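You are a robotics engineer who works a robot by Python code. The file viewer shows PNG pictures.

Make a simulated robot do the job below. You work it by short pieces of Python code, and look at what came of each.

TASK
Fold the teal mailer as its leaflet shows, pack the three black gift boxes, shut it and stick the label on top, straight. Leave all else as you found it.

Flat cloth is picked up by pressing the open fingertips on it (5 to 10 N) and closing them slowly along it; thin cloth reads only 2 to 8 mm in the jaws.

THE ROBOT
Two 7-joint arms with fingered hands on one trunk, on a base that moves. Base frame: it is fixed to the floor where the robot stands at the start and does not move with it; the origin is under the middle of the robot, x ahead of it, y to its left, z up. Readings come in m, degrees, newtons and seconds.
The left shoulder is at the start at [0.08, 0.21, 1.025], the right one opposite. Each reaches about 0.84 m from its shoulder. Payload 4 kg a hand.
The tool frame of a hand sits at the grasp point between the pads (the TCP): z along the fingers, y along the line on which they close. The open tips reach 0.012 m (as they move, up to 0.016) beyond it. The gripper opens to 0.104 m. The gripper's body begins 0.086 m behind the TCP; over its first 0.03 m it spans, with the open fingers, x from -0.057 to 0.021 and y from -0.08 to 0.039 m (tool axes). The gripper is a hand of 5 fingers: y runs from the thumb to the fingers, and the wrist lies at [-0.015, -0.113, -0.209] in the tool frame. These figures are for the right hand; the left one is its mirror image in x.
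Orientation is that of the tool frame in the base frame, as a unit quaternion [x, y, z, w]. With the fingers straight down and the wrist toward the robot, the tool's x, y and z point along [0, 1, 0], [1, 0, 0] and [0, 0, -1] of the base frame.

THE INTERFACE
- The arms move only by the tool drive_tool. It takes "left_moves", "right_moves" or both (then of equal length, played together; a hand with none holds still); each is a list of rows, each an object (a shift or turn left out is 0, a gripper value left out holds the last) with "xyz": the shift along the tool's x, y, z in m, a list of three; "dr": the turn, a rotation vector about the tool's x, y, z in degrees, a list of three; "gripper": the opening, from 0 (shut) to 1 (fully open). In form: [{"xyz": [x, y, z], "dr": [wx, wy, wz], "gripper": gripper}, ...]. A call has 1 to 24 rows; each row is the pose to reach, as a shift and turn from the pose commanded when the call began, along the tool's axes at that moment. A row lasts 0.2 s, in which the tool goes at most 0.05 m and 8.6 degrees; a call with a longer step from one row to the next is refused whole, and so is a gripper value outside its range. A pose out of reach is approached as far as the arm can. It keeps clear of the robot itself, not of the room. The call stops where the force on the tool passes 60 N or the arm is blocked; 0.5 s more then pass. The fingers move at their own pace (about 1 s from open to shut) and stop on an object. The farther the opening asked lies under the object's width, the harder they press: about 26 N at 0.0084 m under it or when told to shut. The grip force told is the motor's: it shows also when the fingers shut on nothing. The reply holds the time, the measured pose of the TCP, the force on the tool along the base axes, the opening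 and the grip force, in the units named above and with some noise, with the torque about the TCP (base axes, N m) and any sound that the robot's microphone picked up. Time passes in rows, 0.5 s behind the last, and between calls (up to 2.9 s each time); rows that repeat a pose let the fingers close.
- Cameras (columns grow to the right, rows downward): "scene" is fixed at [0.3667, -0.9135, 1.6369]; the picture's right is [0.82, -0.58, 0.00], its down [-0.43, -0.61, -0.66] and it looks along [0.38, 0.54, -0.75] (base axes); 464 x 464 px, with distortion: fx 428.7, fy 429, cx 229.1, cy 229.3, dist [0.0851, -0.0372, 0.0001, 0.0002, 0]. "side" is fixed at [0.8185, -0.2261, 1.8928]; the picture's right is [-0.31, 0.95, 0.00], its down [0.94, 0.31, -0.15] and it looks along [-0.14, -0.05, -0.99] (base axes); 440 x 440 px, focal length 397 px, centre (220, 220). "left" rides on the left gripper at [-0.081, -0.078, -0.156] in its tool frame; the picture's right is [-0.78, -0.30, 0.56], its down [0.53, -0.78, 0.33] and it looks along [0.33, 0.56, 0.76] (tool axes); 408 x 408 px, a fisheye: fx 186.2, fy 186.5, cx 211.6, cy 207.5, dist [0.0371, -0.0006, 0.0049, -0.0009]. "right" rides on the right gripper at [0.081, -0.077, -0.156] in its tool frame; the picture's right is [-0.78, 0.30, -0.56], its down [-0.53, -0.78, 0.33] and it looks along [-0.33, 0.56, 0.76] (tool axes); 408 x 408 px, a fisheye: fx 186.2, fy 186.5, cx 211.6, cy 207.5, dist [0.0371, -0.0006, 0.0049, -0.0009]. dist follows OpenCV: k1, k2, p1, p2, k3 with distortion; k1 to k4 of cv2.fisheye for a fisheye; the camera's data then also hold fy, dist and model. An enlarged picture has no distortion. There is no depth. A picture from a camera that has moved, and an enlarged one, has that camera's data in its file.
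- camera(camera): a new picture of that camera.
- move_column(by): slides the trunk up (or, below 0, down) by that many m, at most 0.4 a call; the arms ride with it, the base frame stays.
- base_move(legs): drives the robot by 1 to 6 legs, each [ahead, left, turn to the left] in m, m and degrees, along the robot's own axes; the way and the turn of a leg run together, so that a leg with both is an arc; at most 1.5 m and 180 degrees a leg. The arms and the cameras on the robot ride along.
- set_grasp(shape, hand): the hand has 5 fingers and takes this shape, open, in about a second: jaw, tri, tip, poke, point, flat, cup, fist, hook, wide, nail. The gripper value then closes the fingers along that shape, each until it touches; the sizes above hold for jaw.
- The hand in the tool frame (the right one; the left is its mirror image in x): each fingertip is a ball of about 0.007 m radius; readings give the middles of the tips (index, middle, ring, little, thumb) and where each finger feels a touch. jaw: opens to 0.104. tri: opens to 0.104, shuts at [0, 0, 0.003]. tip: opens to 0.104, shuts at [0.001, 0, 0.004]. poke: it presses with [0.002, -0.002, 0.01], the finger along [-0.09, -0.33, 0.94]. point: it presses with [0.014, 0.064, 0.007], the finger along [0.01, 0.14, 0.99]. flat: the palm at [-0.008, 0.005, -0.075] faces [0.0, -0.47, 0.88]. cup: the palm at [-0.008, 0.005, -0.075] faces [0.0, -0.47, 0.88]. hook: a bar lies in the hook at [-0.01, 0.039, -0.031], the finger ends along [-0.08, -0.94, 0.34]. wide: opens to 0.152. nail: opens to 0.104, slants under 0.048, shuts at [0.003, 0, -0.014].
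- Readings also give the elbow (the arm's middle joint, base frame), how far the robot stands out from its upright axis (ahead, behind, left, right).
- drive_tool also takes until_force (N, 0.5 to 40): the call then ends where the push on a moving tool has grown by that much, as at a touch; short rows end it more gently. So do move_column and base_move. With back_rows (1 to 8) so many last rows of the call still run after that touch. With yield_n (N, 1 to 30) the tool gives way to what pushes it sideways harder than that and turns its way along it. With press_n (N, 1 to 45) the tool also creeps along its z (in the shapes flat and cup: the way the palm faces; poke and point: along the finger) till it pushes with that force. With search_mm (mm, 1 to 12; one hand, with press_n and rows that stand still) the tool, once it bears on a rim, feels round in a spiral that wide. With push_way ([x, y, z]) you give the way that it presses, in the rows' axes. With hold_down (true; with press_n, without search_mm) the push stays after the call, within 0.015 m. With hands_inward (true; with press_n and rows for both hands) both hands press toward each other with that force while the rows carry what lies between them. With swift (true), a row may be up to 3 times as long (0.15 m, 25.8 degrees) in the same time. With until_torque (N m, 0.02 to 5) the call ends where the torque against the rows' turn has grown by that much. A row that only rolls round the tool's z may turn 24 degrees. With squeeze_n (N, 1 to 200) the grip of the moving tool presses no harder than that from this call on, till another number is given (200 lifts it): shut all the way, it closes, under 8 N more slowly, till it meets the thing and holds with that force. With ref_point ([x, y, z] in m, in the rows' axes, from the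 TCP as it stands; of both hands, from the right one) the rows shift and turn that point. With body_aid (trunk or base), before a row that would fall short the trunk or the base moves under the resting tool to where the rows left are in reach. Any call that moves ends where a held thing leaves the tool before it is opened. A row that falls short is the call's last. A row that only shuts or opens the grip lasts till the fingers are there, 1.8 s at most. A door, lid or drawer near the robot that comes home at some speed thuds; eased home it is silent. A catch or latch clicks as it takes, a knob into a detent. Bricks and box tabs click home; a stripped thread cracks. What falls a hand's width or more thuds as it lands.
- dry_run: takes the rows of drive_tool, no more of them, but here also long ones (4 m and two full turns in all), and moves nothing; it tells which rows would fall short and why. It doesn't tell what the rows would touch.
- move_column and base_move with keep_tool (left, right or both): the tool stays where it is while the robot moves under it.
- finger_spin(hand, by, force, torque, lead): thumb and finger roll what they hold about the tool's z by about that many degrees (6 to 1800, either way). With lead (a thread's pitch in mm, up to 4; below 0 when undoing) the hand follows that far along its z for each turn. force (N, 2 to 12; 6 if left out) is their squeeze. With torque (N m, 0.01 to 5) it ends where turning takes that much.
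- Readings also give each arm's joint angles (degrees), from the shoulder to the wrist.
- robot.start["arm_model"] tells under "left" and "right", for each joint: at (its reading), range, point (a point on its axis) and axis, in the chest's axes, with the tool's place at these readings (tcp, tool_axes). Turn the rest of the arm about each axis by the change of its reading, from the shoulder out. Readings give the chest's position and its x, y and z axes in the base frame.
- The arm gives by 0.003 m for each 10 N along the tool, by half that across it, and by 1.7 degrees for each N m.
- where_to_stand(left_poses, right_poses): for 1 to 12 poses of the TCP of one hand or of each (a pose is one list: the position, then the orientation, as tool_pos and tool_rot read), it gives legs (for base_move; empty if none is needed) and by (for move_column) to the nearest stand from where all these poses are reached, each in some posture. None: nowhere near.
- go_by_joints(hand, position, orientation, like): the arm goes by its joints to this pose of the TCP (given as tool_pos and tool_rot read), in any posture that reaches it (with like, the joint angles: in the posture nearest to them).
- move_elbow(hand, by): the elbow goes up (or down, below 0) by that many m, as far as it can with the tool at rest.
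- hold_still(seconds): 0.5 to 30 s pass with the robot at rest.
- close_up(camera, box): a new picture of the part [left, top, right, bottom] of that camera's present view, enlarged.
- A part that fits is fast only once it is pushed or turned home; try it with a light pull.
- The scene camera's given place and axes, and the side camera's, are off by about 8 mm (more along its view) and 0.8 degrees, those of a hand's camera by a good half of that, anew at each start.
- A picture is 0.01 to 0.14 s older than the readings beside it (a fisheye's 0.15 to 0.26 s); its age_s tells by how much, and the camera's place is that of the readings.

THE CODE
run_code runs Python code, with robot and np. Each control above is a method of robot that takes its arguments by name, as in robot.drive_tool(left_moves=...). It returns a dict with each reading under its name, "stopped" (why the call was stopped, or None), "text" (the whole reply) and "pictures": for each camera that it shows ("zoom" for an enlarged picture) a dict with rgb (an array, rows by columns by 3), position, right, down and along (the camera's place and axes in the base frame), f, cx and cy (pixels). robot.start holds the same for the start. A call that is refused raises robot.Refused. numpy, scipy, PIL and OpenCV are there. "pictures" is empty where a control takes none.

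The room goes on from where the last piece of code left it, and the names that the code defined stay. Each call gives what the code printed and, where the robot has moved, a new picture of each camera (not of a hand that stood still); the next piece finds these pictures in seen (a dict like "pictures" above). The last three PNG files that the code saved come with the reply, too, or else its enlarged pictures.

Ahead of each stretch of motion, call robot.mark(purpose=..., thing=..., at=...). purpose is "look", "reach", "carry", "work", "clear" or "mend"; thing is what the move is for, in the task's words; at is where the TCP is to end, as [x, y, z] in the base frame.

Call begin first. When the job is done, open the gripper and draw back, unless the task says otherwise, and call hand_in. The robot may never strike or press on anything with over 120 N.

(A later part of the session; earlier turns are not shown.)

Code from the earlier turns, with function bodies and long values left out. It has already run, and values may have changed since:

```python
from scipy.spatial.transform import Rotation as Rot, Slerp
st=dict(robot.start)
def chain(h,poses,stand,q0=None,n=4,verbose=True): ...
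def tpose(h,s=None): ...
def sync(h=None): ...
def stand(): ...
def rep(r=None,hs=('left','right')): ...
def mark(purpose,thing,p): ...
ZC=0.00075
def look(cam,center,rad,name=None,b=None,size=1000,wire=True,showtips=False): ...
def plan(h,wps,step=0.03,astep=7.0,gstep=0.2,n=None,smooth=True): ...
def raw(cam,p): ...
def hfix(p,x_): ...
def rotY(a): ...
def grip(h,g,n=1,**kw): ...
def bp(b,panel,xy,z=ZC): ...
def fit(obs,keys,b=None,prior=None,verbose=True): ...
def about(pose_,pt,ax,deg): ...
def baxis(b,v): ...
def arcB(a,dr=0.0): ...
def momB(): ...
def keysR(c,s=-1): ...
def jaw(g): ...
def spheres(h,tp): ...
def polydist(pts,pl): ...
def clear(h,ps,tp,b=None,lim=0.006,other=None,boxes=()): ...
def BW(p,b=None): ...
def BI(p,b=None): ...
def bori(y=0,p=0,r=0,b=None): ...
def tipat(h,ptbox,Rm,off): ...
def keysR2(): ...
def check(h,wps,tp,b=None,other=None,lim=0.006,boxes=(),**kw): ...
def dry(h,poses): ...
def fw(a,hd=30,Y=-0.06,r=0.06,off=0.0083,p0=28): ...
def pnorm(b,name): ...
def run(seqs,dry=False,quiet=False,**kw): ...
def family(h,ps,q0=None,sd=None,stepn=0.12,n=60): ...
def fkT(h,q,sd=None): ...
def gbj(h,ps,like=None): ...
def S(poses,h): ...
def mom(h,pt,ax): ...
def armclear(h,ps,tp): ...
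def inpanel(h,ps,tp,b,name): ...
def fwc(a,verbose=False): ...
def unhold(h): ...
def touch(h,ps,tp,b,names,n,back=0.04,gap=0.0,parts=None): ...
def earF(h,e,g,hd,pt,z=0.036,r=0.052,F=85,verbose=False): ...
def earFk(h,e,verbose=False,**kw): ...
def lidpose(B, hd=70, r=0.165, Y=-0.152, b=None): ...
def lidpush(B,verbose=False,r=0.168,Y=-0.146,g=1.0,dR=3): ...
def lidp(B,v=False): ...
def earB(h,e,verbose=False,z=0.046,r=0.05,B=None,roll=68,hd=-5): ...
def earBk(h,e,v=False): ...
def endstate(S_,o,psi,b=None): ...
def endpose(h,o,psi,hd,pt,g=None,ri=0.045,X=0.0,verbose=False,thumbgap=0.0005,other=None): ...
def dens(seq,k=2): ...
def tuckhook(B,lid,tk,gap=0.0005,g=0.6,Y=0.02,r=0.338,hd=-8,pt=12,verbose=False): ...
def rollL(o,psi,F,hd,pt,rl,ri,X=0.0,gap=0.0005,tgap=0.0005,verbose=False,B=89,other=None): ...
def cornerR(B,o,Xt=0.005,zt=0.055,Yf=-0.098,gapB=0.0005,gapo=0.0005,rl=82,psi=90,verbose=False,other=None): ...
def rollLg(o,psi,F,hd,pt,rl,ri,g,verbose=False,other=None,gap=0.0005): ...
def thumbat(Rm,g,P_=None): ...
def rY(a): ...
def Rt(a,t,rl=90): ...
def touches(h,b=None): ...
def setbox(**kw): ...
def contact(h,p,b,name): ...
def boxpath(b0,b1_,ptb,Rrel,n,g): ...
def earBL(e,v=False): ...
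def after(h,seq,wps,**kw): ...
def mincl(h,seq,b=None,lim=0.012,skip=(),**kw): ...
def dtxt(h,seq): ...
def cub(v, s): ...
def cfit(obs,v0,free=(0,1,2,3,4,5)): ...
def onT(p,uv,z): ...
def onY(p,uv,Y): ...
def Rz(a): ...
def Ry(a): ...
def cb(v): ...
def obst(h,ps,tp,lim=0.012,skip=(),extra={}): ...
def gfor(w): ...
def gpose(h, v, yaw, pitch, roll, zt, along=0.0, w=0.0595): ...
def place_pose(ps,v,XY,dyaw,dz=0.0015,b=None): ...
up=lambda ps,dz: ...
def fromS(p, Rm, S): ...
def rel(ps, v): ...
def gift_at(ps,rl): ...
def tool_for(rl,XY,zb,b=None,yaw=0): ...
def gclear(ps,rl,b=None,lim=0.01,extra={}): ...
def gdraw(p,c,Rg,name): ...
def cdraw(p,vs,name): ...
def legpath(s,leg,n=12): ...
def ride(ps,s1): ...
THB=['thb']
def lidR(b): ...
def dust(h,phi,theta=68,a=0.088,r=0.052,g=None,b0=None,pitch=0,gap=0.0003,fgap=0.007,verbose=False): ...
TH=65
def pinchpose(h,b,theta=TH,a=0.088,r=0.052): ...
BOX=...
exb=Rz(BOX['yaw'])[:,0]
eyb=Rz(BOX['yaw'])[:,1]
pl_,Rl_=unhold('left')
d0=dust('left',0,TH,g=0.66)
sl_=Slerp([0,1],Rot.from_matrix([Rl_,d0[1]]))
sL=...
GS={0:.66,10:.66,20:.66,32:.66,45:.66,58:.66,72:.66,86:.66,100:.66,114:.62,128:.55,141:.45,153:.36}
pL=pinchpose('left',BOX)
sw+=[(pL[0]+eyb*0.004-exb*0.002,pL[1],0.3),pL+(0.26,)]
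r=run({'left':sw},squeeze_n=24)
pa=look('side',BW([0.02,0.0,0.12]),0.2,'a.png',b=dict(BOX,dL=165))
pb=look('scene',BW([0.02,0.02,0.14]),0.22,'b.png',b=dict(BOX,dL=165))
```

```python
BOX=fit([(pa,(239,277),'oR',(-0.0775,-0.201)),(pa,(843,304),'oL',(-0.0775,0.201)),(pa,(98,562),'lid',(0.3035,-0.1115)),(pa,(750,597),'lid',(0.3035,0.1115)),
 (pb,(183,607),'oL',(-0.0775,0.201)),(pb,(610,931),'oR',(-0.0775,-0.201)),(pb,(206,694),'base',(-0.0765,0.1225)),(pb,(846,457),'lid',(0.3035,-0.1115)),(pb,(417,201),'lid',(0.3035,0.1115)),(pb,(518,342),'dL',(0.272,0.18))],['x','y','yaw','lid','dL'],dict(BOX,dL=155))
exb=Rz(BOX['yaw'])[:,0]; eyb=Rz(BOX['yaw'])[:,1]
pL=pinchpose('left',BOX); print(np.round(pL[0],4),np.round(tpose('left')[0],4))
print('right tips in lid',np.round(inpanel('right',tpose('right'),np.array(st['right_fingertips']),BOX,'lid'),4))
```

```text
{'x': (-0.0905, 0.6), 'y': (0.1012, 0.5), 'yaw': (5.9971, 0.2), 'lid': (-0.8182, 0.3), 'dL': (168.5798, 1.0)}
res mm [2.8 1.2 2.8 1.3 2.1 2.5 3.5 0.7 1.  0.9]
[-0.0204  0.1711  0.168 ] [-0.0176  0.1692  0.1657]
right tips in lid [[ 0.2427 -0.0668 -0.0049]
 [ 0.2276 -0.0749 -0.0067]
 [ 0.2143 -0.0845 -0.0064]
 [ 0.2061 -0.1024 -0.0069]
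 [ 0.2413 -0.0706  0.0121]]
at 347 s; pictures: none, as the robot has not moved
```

```python
obs=[(pa,(239,277),'oR',(-0.0775,-0.201)),(pa,(843,304),'oL',(-0.0775,0.201)),(pa,(98,562),'lid',(0.3035,-0.1115)),(pa,(750,597),'lid',(0.3035,0.1115)),
 (pb,(183,607),'oL',(-0.0775,0.201)),(pb,(610,931),'oR',(-0.0775,-0.201)),(pb,(206,694),'base',(-0.0765,0.1225)),(pb,(846,457),'lid',(0.3035,-0.1115)),(pb,(417,201),'lid',(0.3035,0.1115)),(pb,(518,342),'dL',(0.272,0.18))]
b2=fit(obs,['x','y','z','yaw','tx','ty','lid','dL'],BOX)
pc=look('left',BW([0.02,0.05,0.08]),0.13,'c.png',b=b2)
pa2=look('scene',BW([-0.03,-0.06,0.04]),0.13,'a.png',b=b2)
```

```text
{'x': (-0.0922, 0.8), 'y': (0.1009, 0.8), 'z': (0.0029, 0.8), 'yaw': (6.0256, 0.2), 'tx': (0.139, 0.3), 'ty': (1.4569, 0.5), 'lid': (0.8538, 0.6), 'dL': (168.2322, 1.1)}
res mm [1.2 1.3 1.9 1.3 1.8 0.6 1.3 0.5 1.3 1. ]
at 347 s; pictures: c.png, a.png
```

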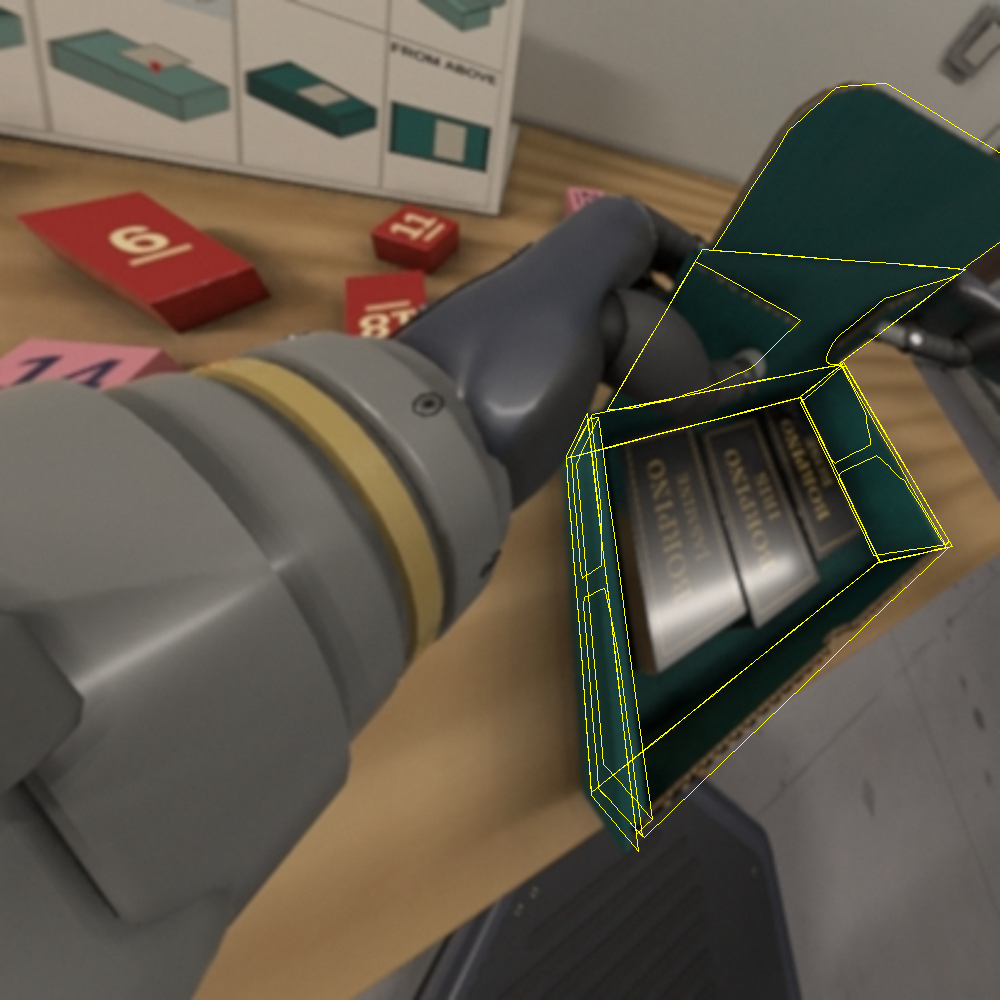

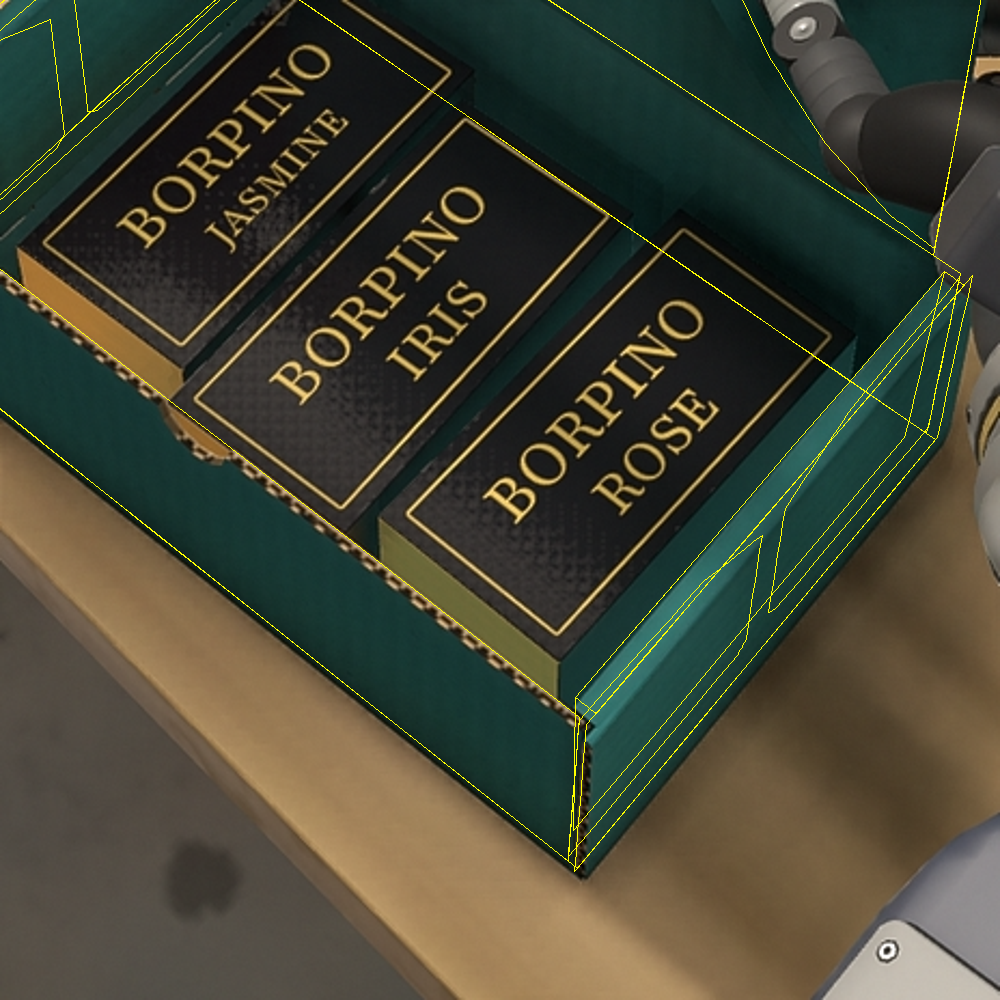

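```python
sync('left')
r=run({'left':[(pL[0]-exb*0.001,pL[1],0.26),(pL[0]-exb*0.001,pL[1],0.26)]},quiet=True)
r=grip('left',0.0); rep(r,hs=['right'])
print('left tips in lid',np.round(inpanel('left',tpose('left'),np.array(st['left_fingertips'])*[-1,1,1],BOX,'lid'),4))
BOX['dL']=178
pa=look('side',BW([0.02,0.0,0.12]),0.2,'a.png')
pb=look('scene',BW([0.02,0.02,0.14]),0.22,'b.png')
```

```text
t 349.3 stopped: None ['left_touch: [[-0.0058, 0.0009, 0.0037], [0.0105, 0.0023, 0.0033], -, [0.0429, 0.0019, -0.0121], [0.0, -0.0086, 0.0033]]', 'right_touch: [[0.0071, 0.0079, 0.0024], [-0.0095, 0.0067, 0.0018], [-0.0272, 0.0054, -0.0009], [-0.0414, 0.0072, -0.0122], [0.0045, -0.0004, 0.0008]]', "left joints allow a turn about the tool's z of: [120.0, -170.0]"]
   left [-0.0211  0.1726  0.1714] [  8.2  -2.3 -64.8] F [ 1.5  0.3 -0.5] open 0.0099 ff 23.9 q [-2, 17, 12, 91, 54, -68, 16]
t 349.3 stopped: None ['left_touch: [[-0.0058, 0.0009, 0.0037], [0.0105, 0.0023, 0.0033], -, [0.0429, 0.0019, -0.0121], [0.0, -0.0086, 0.0033]]', 'right_touch: [[0.0071, 0.0079, 0.0024], [-0.0095, 0.0067, 0.0018], [-0.0272, 0.0054, -0.0009], [-0.0414, 0.0072, -0.0122], [0.0045, -0.0004, 0.0008]]', "left joints allow a turn about the tool's z of: [120.0, -170.0]"]
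   right [-0.0125  0.0343  0.1629] [15.3 14.4 65.1] F [ 0.6 -2.2 17.8] open 0.0118 ff 24.5 q [35, 20, -34, 86, 73, -56, 7]
left tips in lid [[ 0.2509  0.0573 -0.0033]
 [ 0.2367  0.0657 -0.0039]
 [ 0.2224  0.0754 -0.0071]
 [ 0.2145  0.0923 -0.0051]
 [ 0.2462  0.0619  0.0164]]
at 349 s; pictures: scene, left, side, a.png, b.png
```

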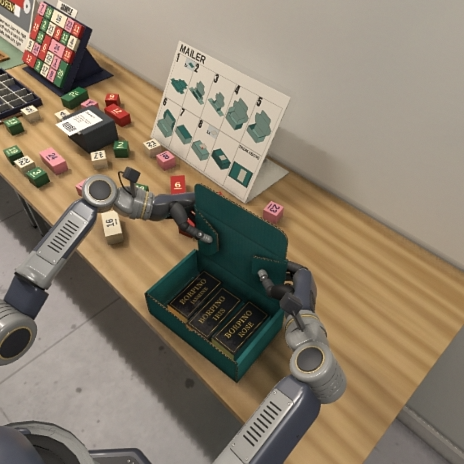

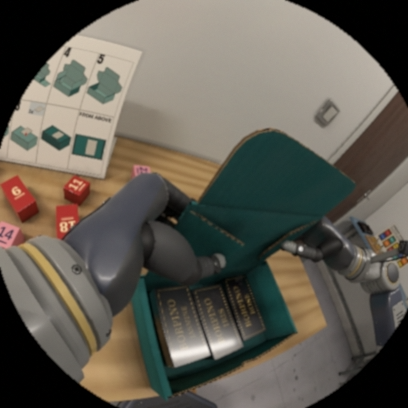

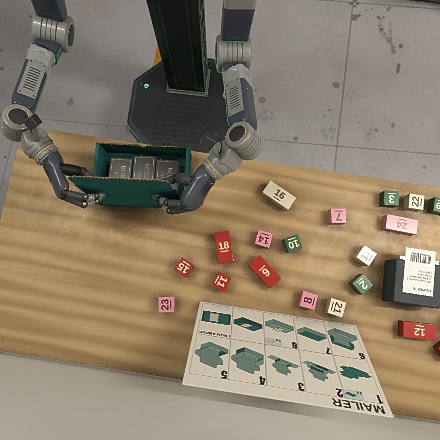

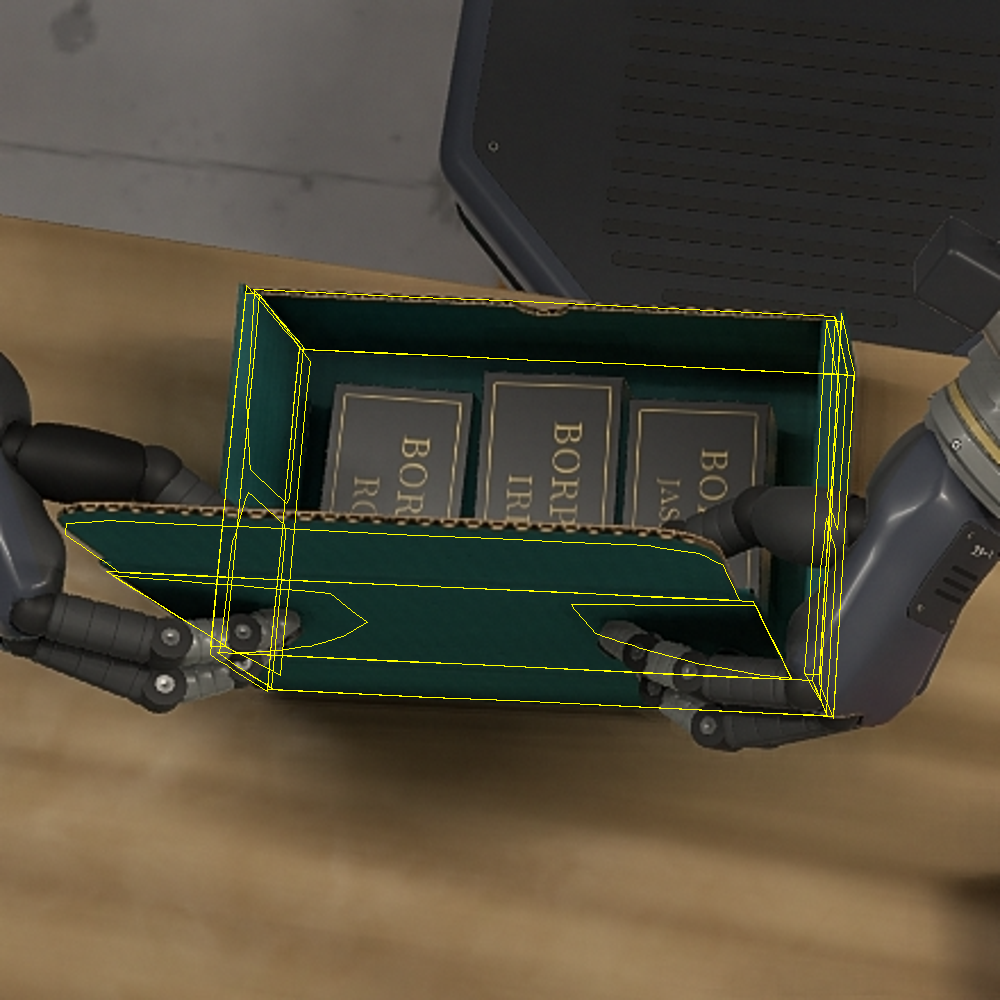

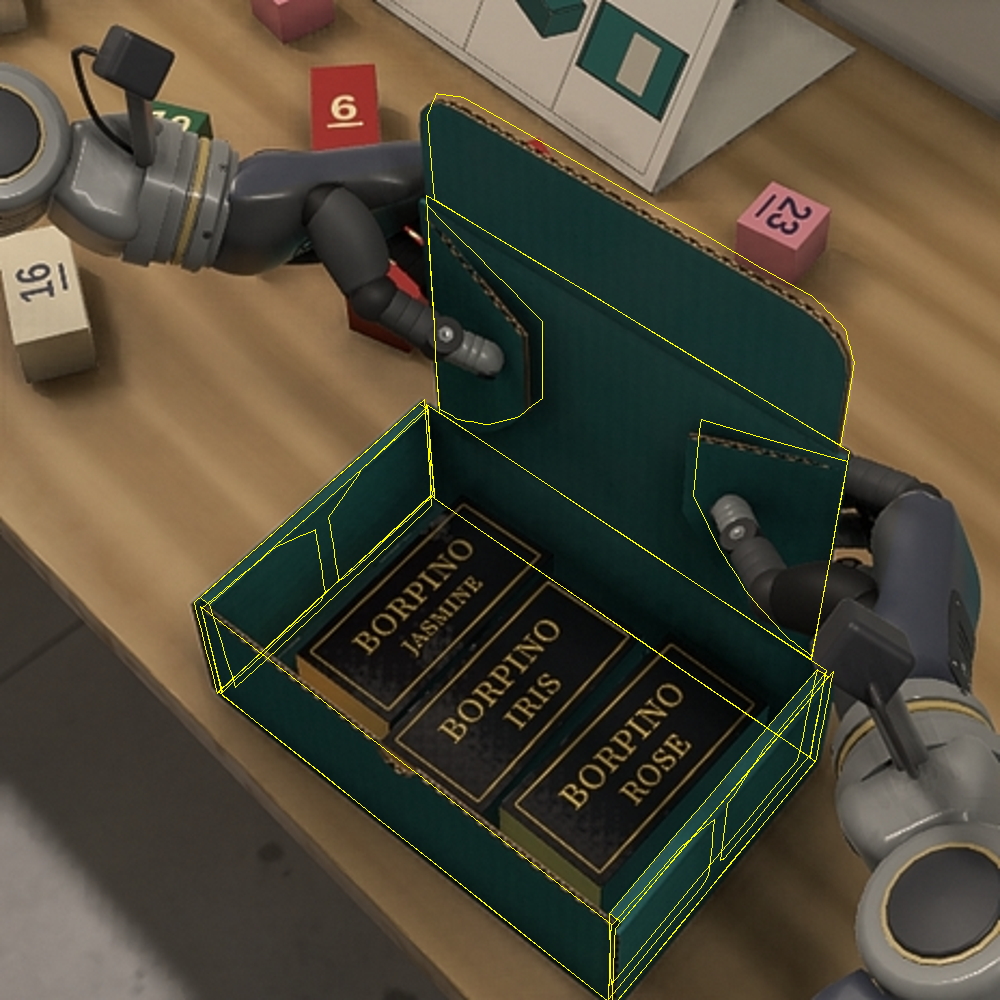

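```python
BOX['lid']=1.0
sync('left'); pr_,Rr_=unhold('right'); pl_,Rl_=tpose('left')
hinge=BW([0.0765,0,0.078+ZC])
psr=(pr_+[0,0,0.002],Rr_); psl=(pl_+[0,0,-0.002],Rl_)
angs=[0,2,6,11,16,21,26,31,35,38,39]
sR=[about(psr,hinge,eyb,-a)+(0.0,) for a in angs]; sL=[about(psl,hinge,eyb,-a)+(0.0,) for a in angs]
run({'left':sL,'right':sR},dry=True)
for a,l_,r_ in list(zip(angs,sL,sR))[-3:]:
    b=dict(BOX,lid=1+a)
    for h,ps in (('left',l_),('right',r_)):
        print(a,h,{k_:v for k_,v in clear(h,ps[:2],jaw(0.04),b,0.03).items() if k_.split(':')[1] not in('lid','dL','dR')},obst(h,ps[:2],jaw(0.04),0.04))
chain('left',[a_[:2] for a_ in sL[::2]],stand()); chain('right',[a_[:2] for a_ in sR[::2]],stand());
```

```text
11 rows; dry: ['every row is in reach']
35 left {'idx1:tuck': 9, 'thb1:tuck': 9, 'palm:tuck': 9} {}
35 right {'idx1:tuck': 9, 'palm:tuck': 9} {}
38 left {'idx1:tuck': 9, 'thb1:tuck': 9, 'palm:tuck': 9} {}
38 right {'idx1:tuck': 9, 'palm:tuck': 9} {}
39 left {'idx1:tuck': 9, 'thb1:tuck': 9, 'palm:tuck': 9} {}
39 right {'idx1:tuck': 9, 'palm:tuck': 9} {}
left [-0.021  0.173  0.169] q [ -3.  18.  11.  90.  54. -66.  16.] err 0.0000 elbow [-0.43  0.3   0.14] margin 49
left [-0.031  0.172  0.169] q [ -2.  14.  10.  92.  58. -62.   9.] err 0.0000 elbow [-0.45  0.3   0.13] margin 53
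left [-0.046  0.17   0.166] q [ -3.   8.  10.  94.  68. -55.  -6.] err 0.0000 elbow [-0.48  0.3   0.13] margin 53
left [-0.061  0.168  0.16 ] q [ -3.   2.  10.  94.  80. -50. -24.] err 0.0000 elbow [-0.51  0.3   0.13] margin 53
left [-0.073  0.167  0.153] q [ -4.  -1.  10.  91.  94. -49. -43.] err 0.0000 elbow [-0.53  0.3   0.13] margin 56
left [-0.078  0.167  0.149] q [ -3.  -2.  10.  90. 100. -50. -52.] err 0.0000 elbow [-0.53  0.3   0.13] margin 57
right [-0.012  0.034  0.165] q [ 36.  21. -34.  85.  74. -57.   6.] err 0.0000 elbow [-0.41 -0.18  0.14] margin 58
right [-0.021  0.033  0.164] q [ 37.  17. -32.  86.  78. -55.  -4.] err 0.0000 elbow [-0.43 -0.16  0.14] margin 60
right [-0.036  0.032  0.16 ] q [ 37.  11. -30.  86.  87. -55. -22.] err 0.0000 elbow [-0.46 -0.15  0.13] margin 60
right [-0.049  0.03   0.154] q [ 37.   7. -27.  83.  98. -57. -41.] err 0.0000 elbow [-0.47 -0.13  0.13] margin 58
right [-0.061  0.029  0.146] q [ 35.   5. -24.  79. 107. -61. -57.] err 0.0000 elbow [-0.48 -0.13  0.13] margin 54
right [-0.065  0.029  0.142] q [ 34.   5. -22.  77. 111. -63. -64.] err 0.0000 elbow [-0.48 -0.13  0.13] margin 52
at 349 s; pictures: scene, side
```

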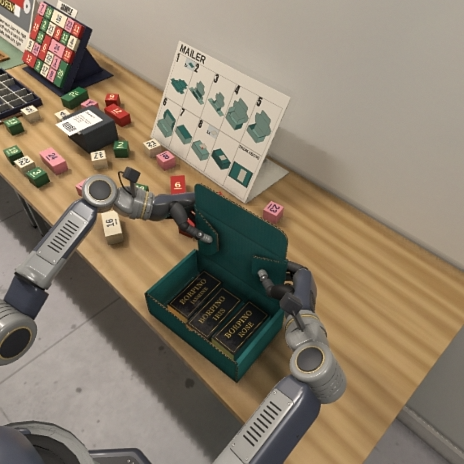

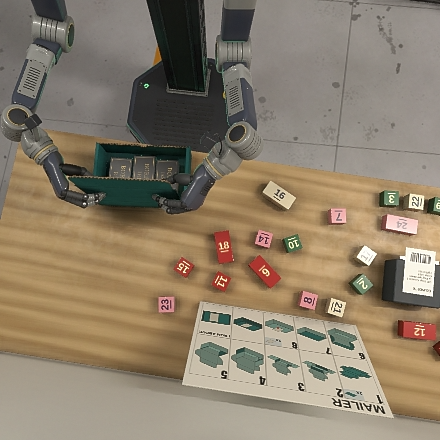

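```python
mark('work','lid of the mailer',sL[-1][0])
r=run({'left':sL+[sL[-1]],'right':sR+[sR[-1]]})
BOX['lid']=40
pa=look('side',BW([-0.02,0.0,0.12]),0.2,'a.png')
pb=look('scene',BW([-0.02,0.0,0.12]),0.21,'b.png')
```

```text
!! off left [-0.0013  0.0013  0.0044] 0.6
!! off right [-0.0027  0.0025  0.0029] 1.3
t 352.2 stopped: None ['left_touch: [[-0.0068, 0.0018, 0.0039], [0.0122, 0.0007, 0.0028], [0.0272, -0.0006, -0.0013], [0.043, -0.001, -0.0122], [-0.0004, -0.0085, 0.0024]]', 'right_touch: [[0.0073, 0.0081, 0.003], [-0.0107, 0.0057, 0.0024], [-0.0265, 0.0043, -0.0007], [-0.0425, 0.0046, -0.014], [0.0037, -0.0009, 0.0001]]', "left joints allow a turn about the tool's z of: [140.0, -190.0]", "right joints allow a turn about the tool's z of: [200.0, -130.0]"]
   left [-0.0792  0.168   0.1536] [-47.4  62.3 -45.3] F [-1.7  3.4 10.3] open 0.0044 ff 24.3 q [-4, -2, 12, 91, 100, -52, -52]
   right [-0.0678  0.0313  0.1449] [61.1 69.  42.2] F [-1.2 -4.4  0.3] open 0.0113 ff 24.0 q [38, 3, -28, 80, 109, -61, -62]
at 352 s; pictures: scene, right, left, side, a.png, b.png
```

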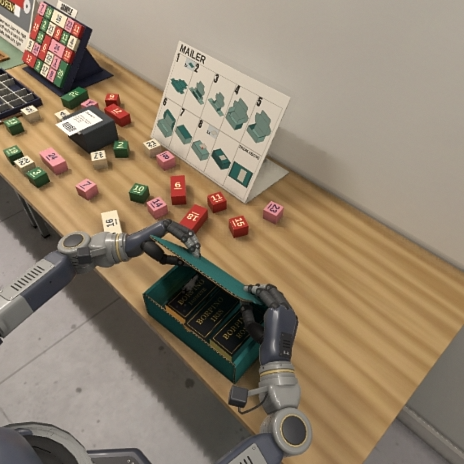

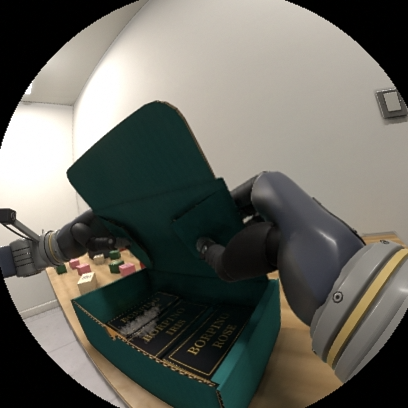

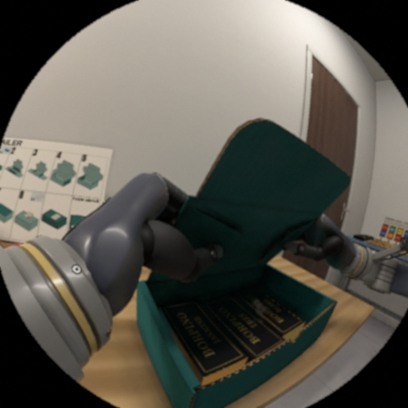

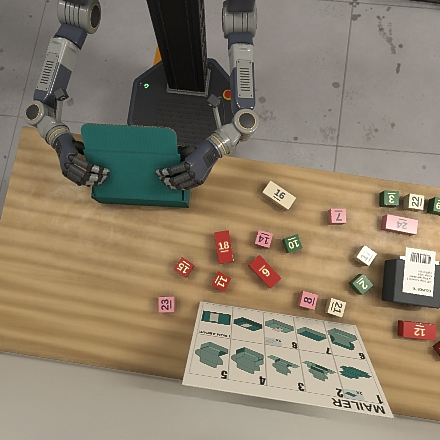

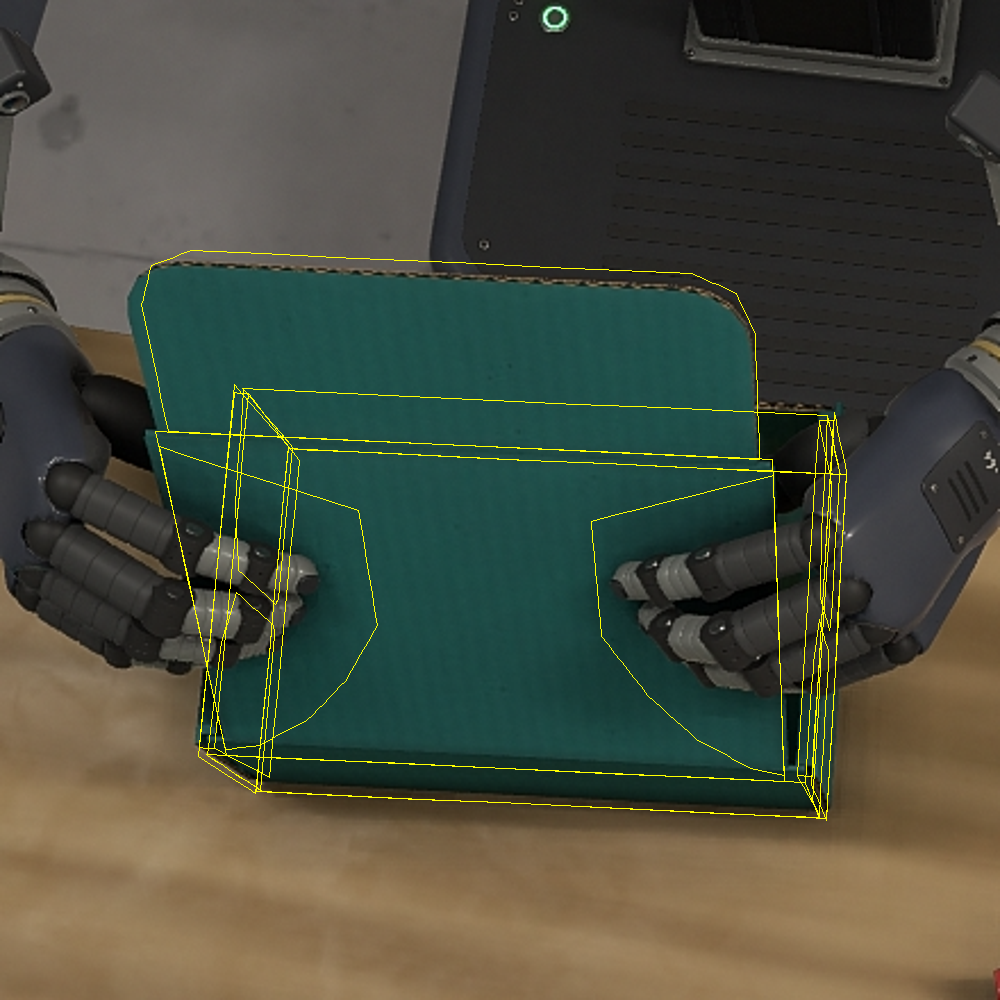

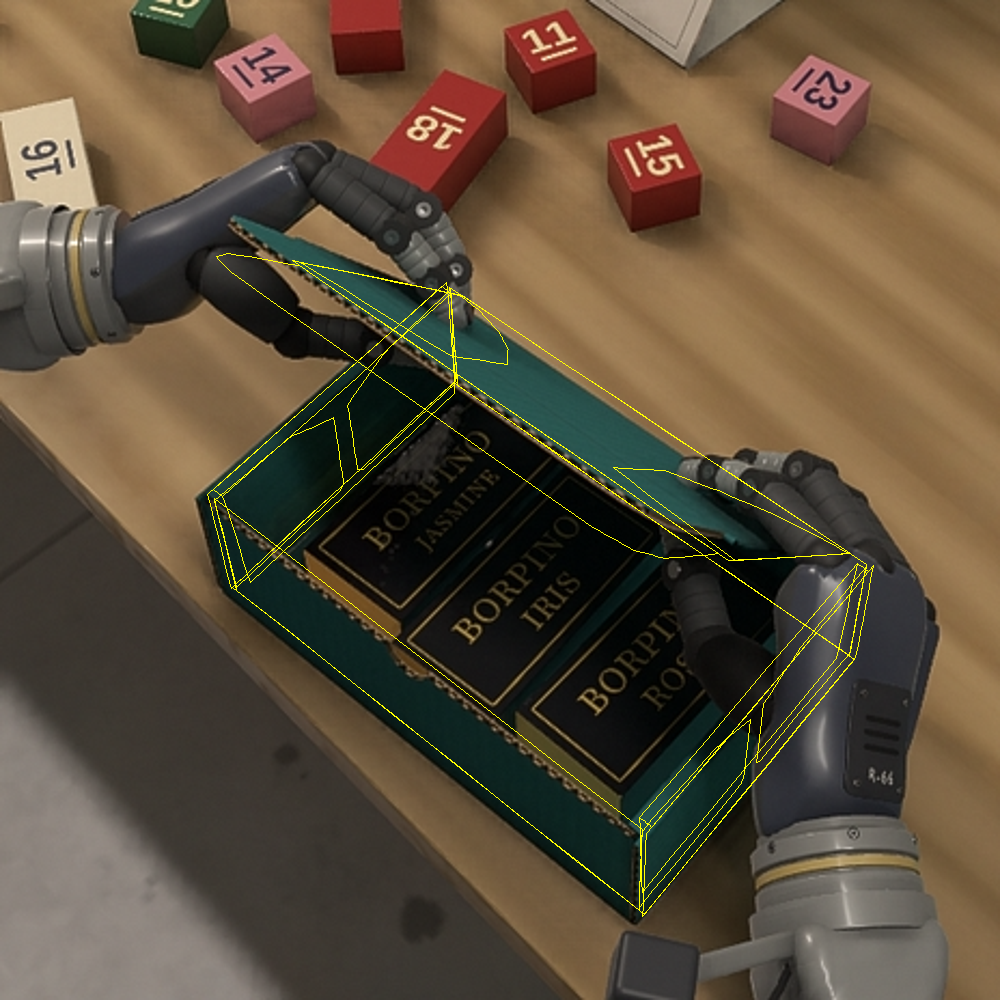

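```python
obs=[(pa,(146,430),'lid',(0.3035,-0.1115)),(pa,(772,459),'lid',(0.3035,0.1115)),(pa,(787,766),'lid',(0.1545,0.1115)),(pa,(828,810),'base',(0.0765,0.1225)),(pa,(840,401),'oL',(-0.0775,0.201)),(pa,(128,296),'tuck',(0.354,-0.107)),(pa,(172,264),'tuck',(0.3755,-0.086)),(pa,(690,287),'tuck',(0.3755,0.086)),
 (pb,(195,497),'oL',(-0.0775,0.201)),(pb,(638,826),'oR',(-0.0775,-0.201)),(pb,(637,921),'base',(-0.0765,-0.1225)),(pb,(222,587),'base',(-0.0765,0.1225)),(pb,(229,222),'tuck',(0.369,0.101))]
BOX=fit(obs,['x','y','yaw','lid','tuck'],BOX)
exb=Rz(BOX['yaw'])[:,0]; eyb=Rz(BOX['yaw'])[:,1]
print(np.round(inpanel('left',tpose('left'),np.array(st['left_fingertips'])*[-1,1,1],BOX,'lid'),4))
def tuckp(phi,L=None,pitch=0,r=0.055,Y=0.012,g=None,fgap=0.0,verbose=False,b0=None):
    b=dict(b0 or BOX); b['tuck']=phi
    if L is not None: b['lid']=L
    Rm=bori(0,pitch,0,b); n=pnorm(b,'tuck'); P_=bp(b,'tuck',(0.3035+r,Y))-n*0.0085
    def mk(g):
        tp=jaw(g); ps,info=touch('right',(P_-Rm@tp[4],Rm),tp,b,['tuck'],n,back=0.03,gap=0.0003,parts=THB); return ps,info,tp
    if g is None:
        lo,hi=0,1
        for _ in range(12):
            g=(lo+hi)/2; ps,info,tp=mk(g); d=(ZC-inpanel('right',ps,tp,b,'lid')[:3,2]).min()-0.0083
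            if d>fgap: hi=g
            else: lo=g
    ps,info,tp=mk(g)
    if verbose: print(phi,b['lid'],'g %.2f'%g,info,'TCP',np.round(BI(ps[0]),3),'idx a %.3f'%(inpanel('right',ps,tp,b,'lid')[0,0]-0.1545),{k_:v for k_,v in clear('right',ps,tp,b,lim=0.006,other=('left',tpose('left'),jaw(0.04))).items() if k_ not in('thbT:tuck','thb2:tuck')},{k_:v for k_,v in clear('left',tpose('left'),jaw(0.04),b,0.012).items() if 'tuck' in k_})
    return (ps[0],ps[1],float(g))
for ph,r_ in ((0,.06),(20,.06),(40,.058),(60,.055),(80,.05)): tuckp(ph,r=r_,g=0.65,verbose=True)
for ph,r_ in ((80,.05),(95,.046),(108,.043),(112,.043)): tuckp(ph,r=r_,verbose=True)
for L,p_ in ((50,10),(60,17),(68,22),(72,25)): tuckp(108,L,p_,r=0.04,verbose=True)
```

```text
{'x': (-0.0952, 0.5), 'y': (0.1016, 0.4), 'yaw': (5.9442, 0.2), 'lid': (36.8005, 0.5), 'tuck': (-3.6361, 1.7)}
res mm [2.4 0.7 1.7 1.1 1.2 6.4 2.9 0.7 1.9 5.8 0.8 2.8 0.5]
[[ 0.2513  0.0576 -0.007 ]
 [ 0.2348  0.0659 -0.0066]
 [ 0.2234  0.0774 -0.0073]
 [ 0.2124  0.0933 -0.0064]
 [ 0.2461  0.0622  0.0121]]
0 36.8005 g 0.65 ('thbT', 'tuck', 0) TCP [-0.     0.012  0.254] idx a 0.159 {} {}
20 36.8005 g 0.65 ('thbT', 'tuck', 0) TCP [-0.016  0.012  0.24 ] idx a 0.158 {} {}
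40 36.8005 g 0.65 ('thbT', 'tuck', 0) TCP [-0.025  0.012  0.222] idx a 0.149 {} {}
60 36.8005 g 0.65 ('thbT', 'tuck', 0) TCP [-0.027  0.012  0.202] idx a 0.134 {} {}
80 36.8005 g 0.65 ('thbT', 'tuck', 0) TCP [-0.019  0.012  0.185] idx a 0.116 {'OTHER idxT/idxT': 30} {}
80 36.8005 g 0.54 ('thbT', 'tuck', 0) TCP [-0.025  0.012  0.186] idx a 0.123 {'idx2:lid': 6, 'idxT:lid': 0, 'midT:lid': 0, 'rngT:lid': 3, 'OTHER idxT/idxT': 33} {}
95 36.8005 g 0.53 ('thbT', 'tuck', 0) TCP [-0.017  0.012  0.176] idx a 0.111 {'idx2:lid': 6, 'idxT:lid': 0, 'midT:lid': 0, 'rngT:lid': 3, 'OTHER idx2/idxT': 28} {'thb1:tuck': 9}
108 36.8005 g 0.49 ('thbT', 'tuck', 0) TCP [-0.011  0.012  0.17 ] idx a 0.104 {'idx2:lid': 6, 'idxT:lid': 0, 'midT:lid': 0, 'rngT:lid': 3, 'OTHER idx2/idxT': 25} {'thb1:tuck': 4}
112 36.8005 g 0.48 ('thbT', 'tuck', 0) TCP [-0.009  0.012  0.168] idx a 0.101 {'idx2:lid': 6, 'idxT:lid': 0, 'midT:lid': 0, 'rngT:lid': 3, 'OTHER idx2/idxT': 25} {'thb1:tuck': 3}
108 50 g 0.48 ('thbT', 'tuck', 0) TCP [-0.028  0.012  0.149] idx a 0.102 {'idx2:lid': 6, 'idxT:lid': 0, 'midT:lid': 0, 'rngT:lid': 3, 'OTHER idx2/idxT': 27} {'thb1:tuck': 9}
108 60 g 0.51 ('thbT', 'tuck', 0) TCP [-0.037  0.012  0.128] idx a 0.097 {'idx2:lid': 6, 'idxT:lid': 0, 'midT:lid': 0, 'rngT:lid': 4, 'OTHER idx2/thbT': 30} {}
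108 68 g 0.55 ('thbT', 'tuck', 0) TCP [-0.04   0.012  0.111] idx a 0.092 {'idxT:lid': 0, 'midT:lid': 0, 'rngT:lid': 4, 'OTHER idx2/thbT': 31} {}
108 72 g 0.56 ('thbT', 'tuck', 0) TCP [-0.041  0.012  0.103] idx a 0.090 {'thb2:F': 4, 'thbT:F': -1, 'idxT:lid': 0, 'midT:lid': 0, 'rngT:lid': 4, 'OTHER idx2/thbT': 32} {}
at 352 s; pictures: none, as the robot has not moved
```

```python
pr_,Rr_=tpose('right'); t0=tuckp(BOX['tuck'],r=0.06,g=0.65); nl=pnorm(BOX,'lid'); nt=pnorm(BOX,'tuck')
sl_=Slerp([0,1],Rot.from_matrix([Rr_,t0[1]]))
sR=[(pr_,Rr_,0.15),(pr_+nl*0.002,Rr_,0.3)]
zt=Rr_[:,2]
sR+=after('right',sR,[(pr_-zt*0.03+nl*0.006,Rr_,0.42),(pr_-zt*0.072+nl*0.004,Rr_,0.45),(BW([0.02,-0.155,0.225]),sl_(0.35).as_matrix(),0.5),(BW([0.02,-0.10,0.275]),sl_(0.72).as_matrix(),0.6),(t0[0]-nt*0.018-eyb*0.02,t0[1],0.65),(t0[0]-nt*0.006,t0[1],0.65)],step=0.025,astep=7.5)
print(len(sR),dtxt('right',sR))
for i,a_ in enumerate(sR):
    b=dict(BOX,dR=178 if i<2 else 92)
    c=clear('right',a_[:2],jaw(a_[2]),b,0.008,other=('left',tpose('left'),jaw(0.04)))
    if c: print(i,np.round(BI(a_[0]),3),c)
sw=[tuckp(ph,r=r_,g=0.62) for ph,r_ in ((0,.06),(50,.056),(100,.045))]+[tuckp(108,68,18,r=0.04)]
chain('right',[a_[:2] for a_ in sR[::3]]+[a_[:2] for a_ in sw],stand());
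```

```text
18 every row is in reach
0 [ 0.02  -0.073  0.145] {'idx2:lid': 3, 'idxT:lid': 1, 'mid2:lid': 7, 'midT:lid': 2, 'rng2:lid': 8, 'rngT:lid': 4, 'lit2:lid': 6, 'litT:lid': 5, 'idx2:dR': 5, 'idxT:dR': 2, 'mid2:dR': 8, 'midT:dR': 3, 'rngT:dR': 5, 'lit2:dR': 6, 'litT:dR': 5}
1 [ 0.018 -0.073  0.144] {'idxT:lid': 6, 'midT:lid': 8, 'idxT:dR': 8}
2 [ 0.008 -0.093  0.148] {'idx2:lid': 7, 'idxT:lid': 5, 'midT:lid': 7, 'thb2:dR': -6}
3 [-0.001 -0.117  0.153] {'idx2:lid': 7, 'idxT:lid': 3, 'midT:lid': 7, 'idx2:dR': 7, 'idxT:dR': 3, 'midT:dR': 7, 'thb2:dR': 0, 'thbT:dR': -5}
17 [0.008 0.012 0.259] {'thbT:tuck': 6}
right [-0.068  0.031  0.145] q [ 37.   4. -26.  79. 109. -62. -61.] err 0.0000 elbow [-0.49 -0.12  0.13] margin 53
right [-0.084 -0.015  0.153] q [ 42.   3. -21.  82. 106. -71. -57.] err 0.0000 elbow [-0.49 -0.12  0.13] margin 44
right [-0.074 -0.047  0.191] q [ 44.   6. -19.  96.  87. -70. -37.] err 0.0000 elbow [-0.48 -0.13  0.13] margin 45
right [-0.06  -0.045  0.241] q [ 42.  19. -25. 111.  58. -74.  -5.] err 0.0000 elbow [-0.43 -0.17  0.14] margin 36
right [-0.065  0.003  0.275] q [ 33.  42. -41. 116.  36. -90.  29.] err 0.0000 elbow [-0.33 -0.22  0.2 ] margin 25
right [-0.072  0.072  0.269] q [  21.   66.  -59.  106.   36. -100.   55.] err 0.0000 elbow [-0.23 -0.22  0.3 ] margin 15
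right [-0.098  0.113  0.254] q [ 15.  81. -75. 103.  47. -98.  74.] err 0.0000 elbow [-0.2  -0.2   0.38] margin 17
right [-0.124  0.111  0.212] q [ 18.  84. -88. 108.  49. -91.  85.] err 0.0000 elbow [-0.2  -0.21  0.4 ] margin 24
right [-0.106  0.113  0.173] q [ 18.  81. -93. 104.  44. -85.  85.] err 0.0000 elbow [-0.2  -0.21  0.39] margin 30
right [-0.132  0.11   0.11 ] q [  20.   63. -110.  111.    3.  -90.   98.] err 0.0000 elbow [-0.23 -0.21  0.3 ] margin 25
at 352 s; pictures: scene, side
```

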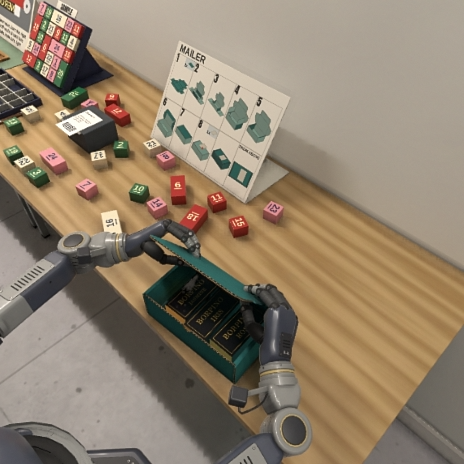

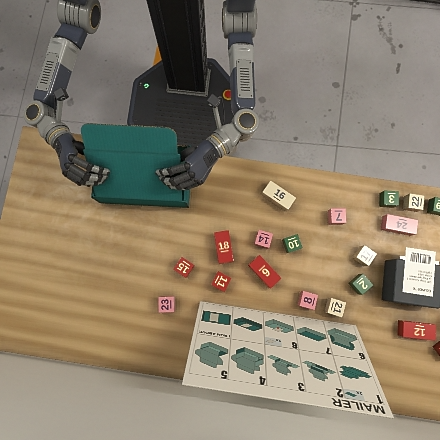

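```python
mark('reach','tuck flap of the lid',sR[-1][0])
r=run({'right':sR+[sR[-1]]}); rep(r,hs=['left'])
BOX['dR']=92
pa=look('side',BW([-0.02,0.0,0.12]),0.2,'a.png')
pb=look('scene',BW([0.0,-0.05,0.12]),0.17,'b.png')
pc=look('left',BW([0.0,-0.08,0.12]),0.14,'c.png')
```

```text
!! off right [-0.0009  0.0083  0.0025] 1.3
t 357.0 stopped: None ['left_touch: [[-0.0089, 0.0001, 0.003], [0.0086, -0.0002, 0.0026], [0.0274, 0.0003, -0.0018], [0.0421, 0.0007, -0.012], [-0.0002, -0.0096, 0.0033]]', "right joints allow a turn about the tool's z of: [110.0, -160.0]"]
   right [-0.089   0.1227  0.2611] [ 5.9 -1.1 -0.7] F [-0.  -0.1 -0.8] open 0.0665 ff 0.1 q [-1, 60, -47, 99, 20, -114, 51]
t 357.0 stopped: None ['left_touch: [[-0.0089, 0.0001, 0.003], [0.0086, -0.0002, 0.0026], [0.0274, 0.0003, -0.0018], [0.0421, 0.0007, -0.012], [-0.0002, -0.0096, 0.0033]]', "right joints allow a turn about the tool's z of: [110.0, -160.0]"]
   left [-0.0794  0.1683  0.1523] [-47.5  62.  -45.4] F [-2.8  1.   8.8] open 0.0042 ff 24.2 q [-4, -3, 12, 91, 100, -52, -52]
at 357 s; pictures: scene, right, side, a.png, b.png, c.png
```

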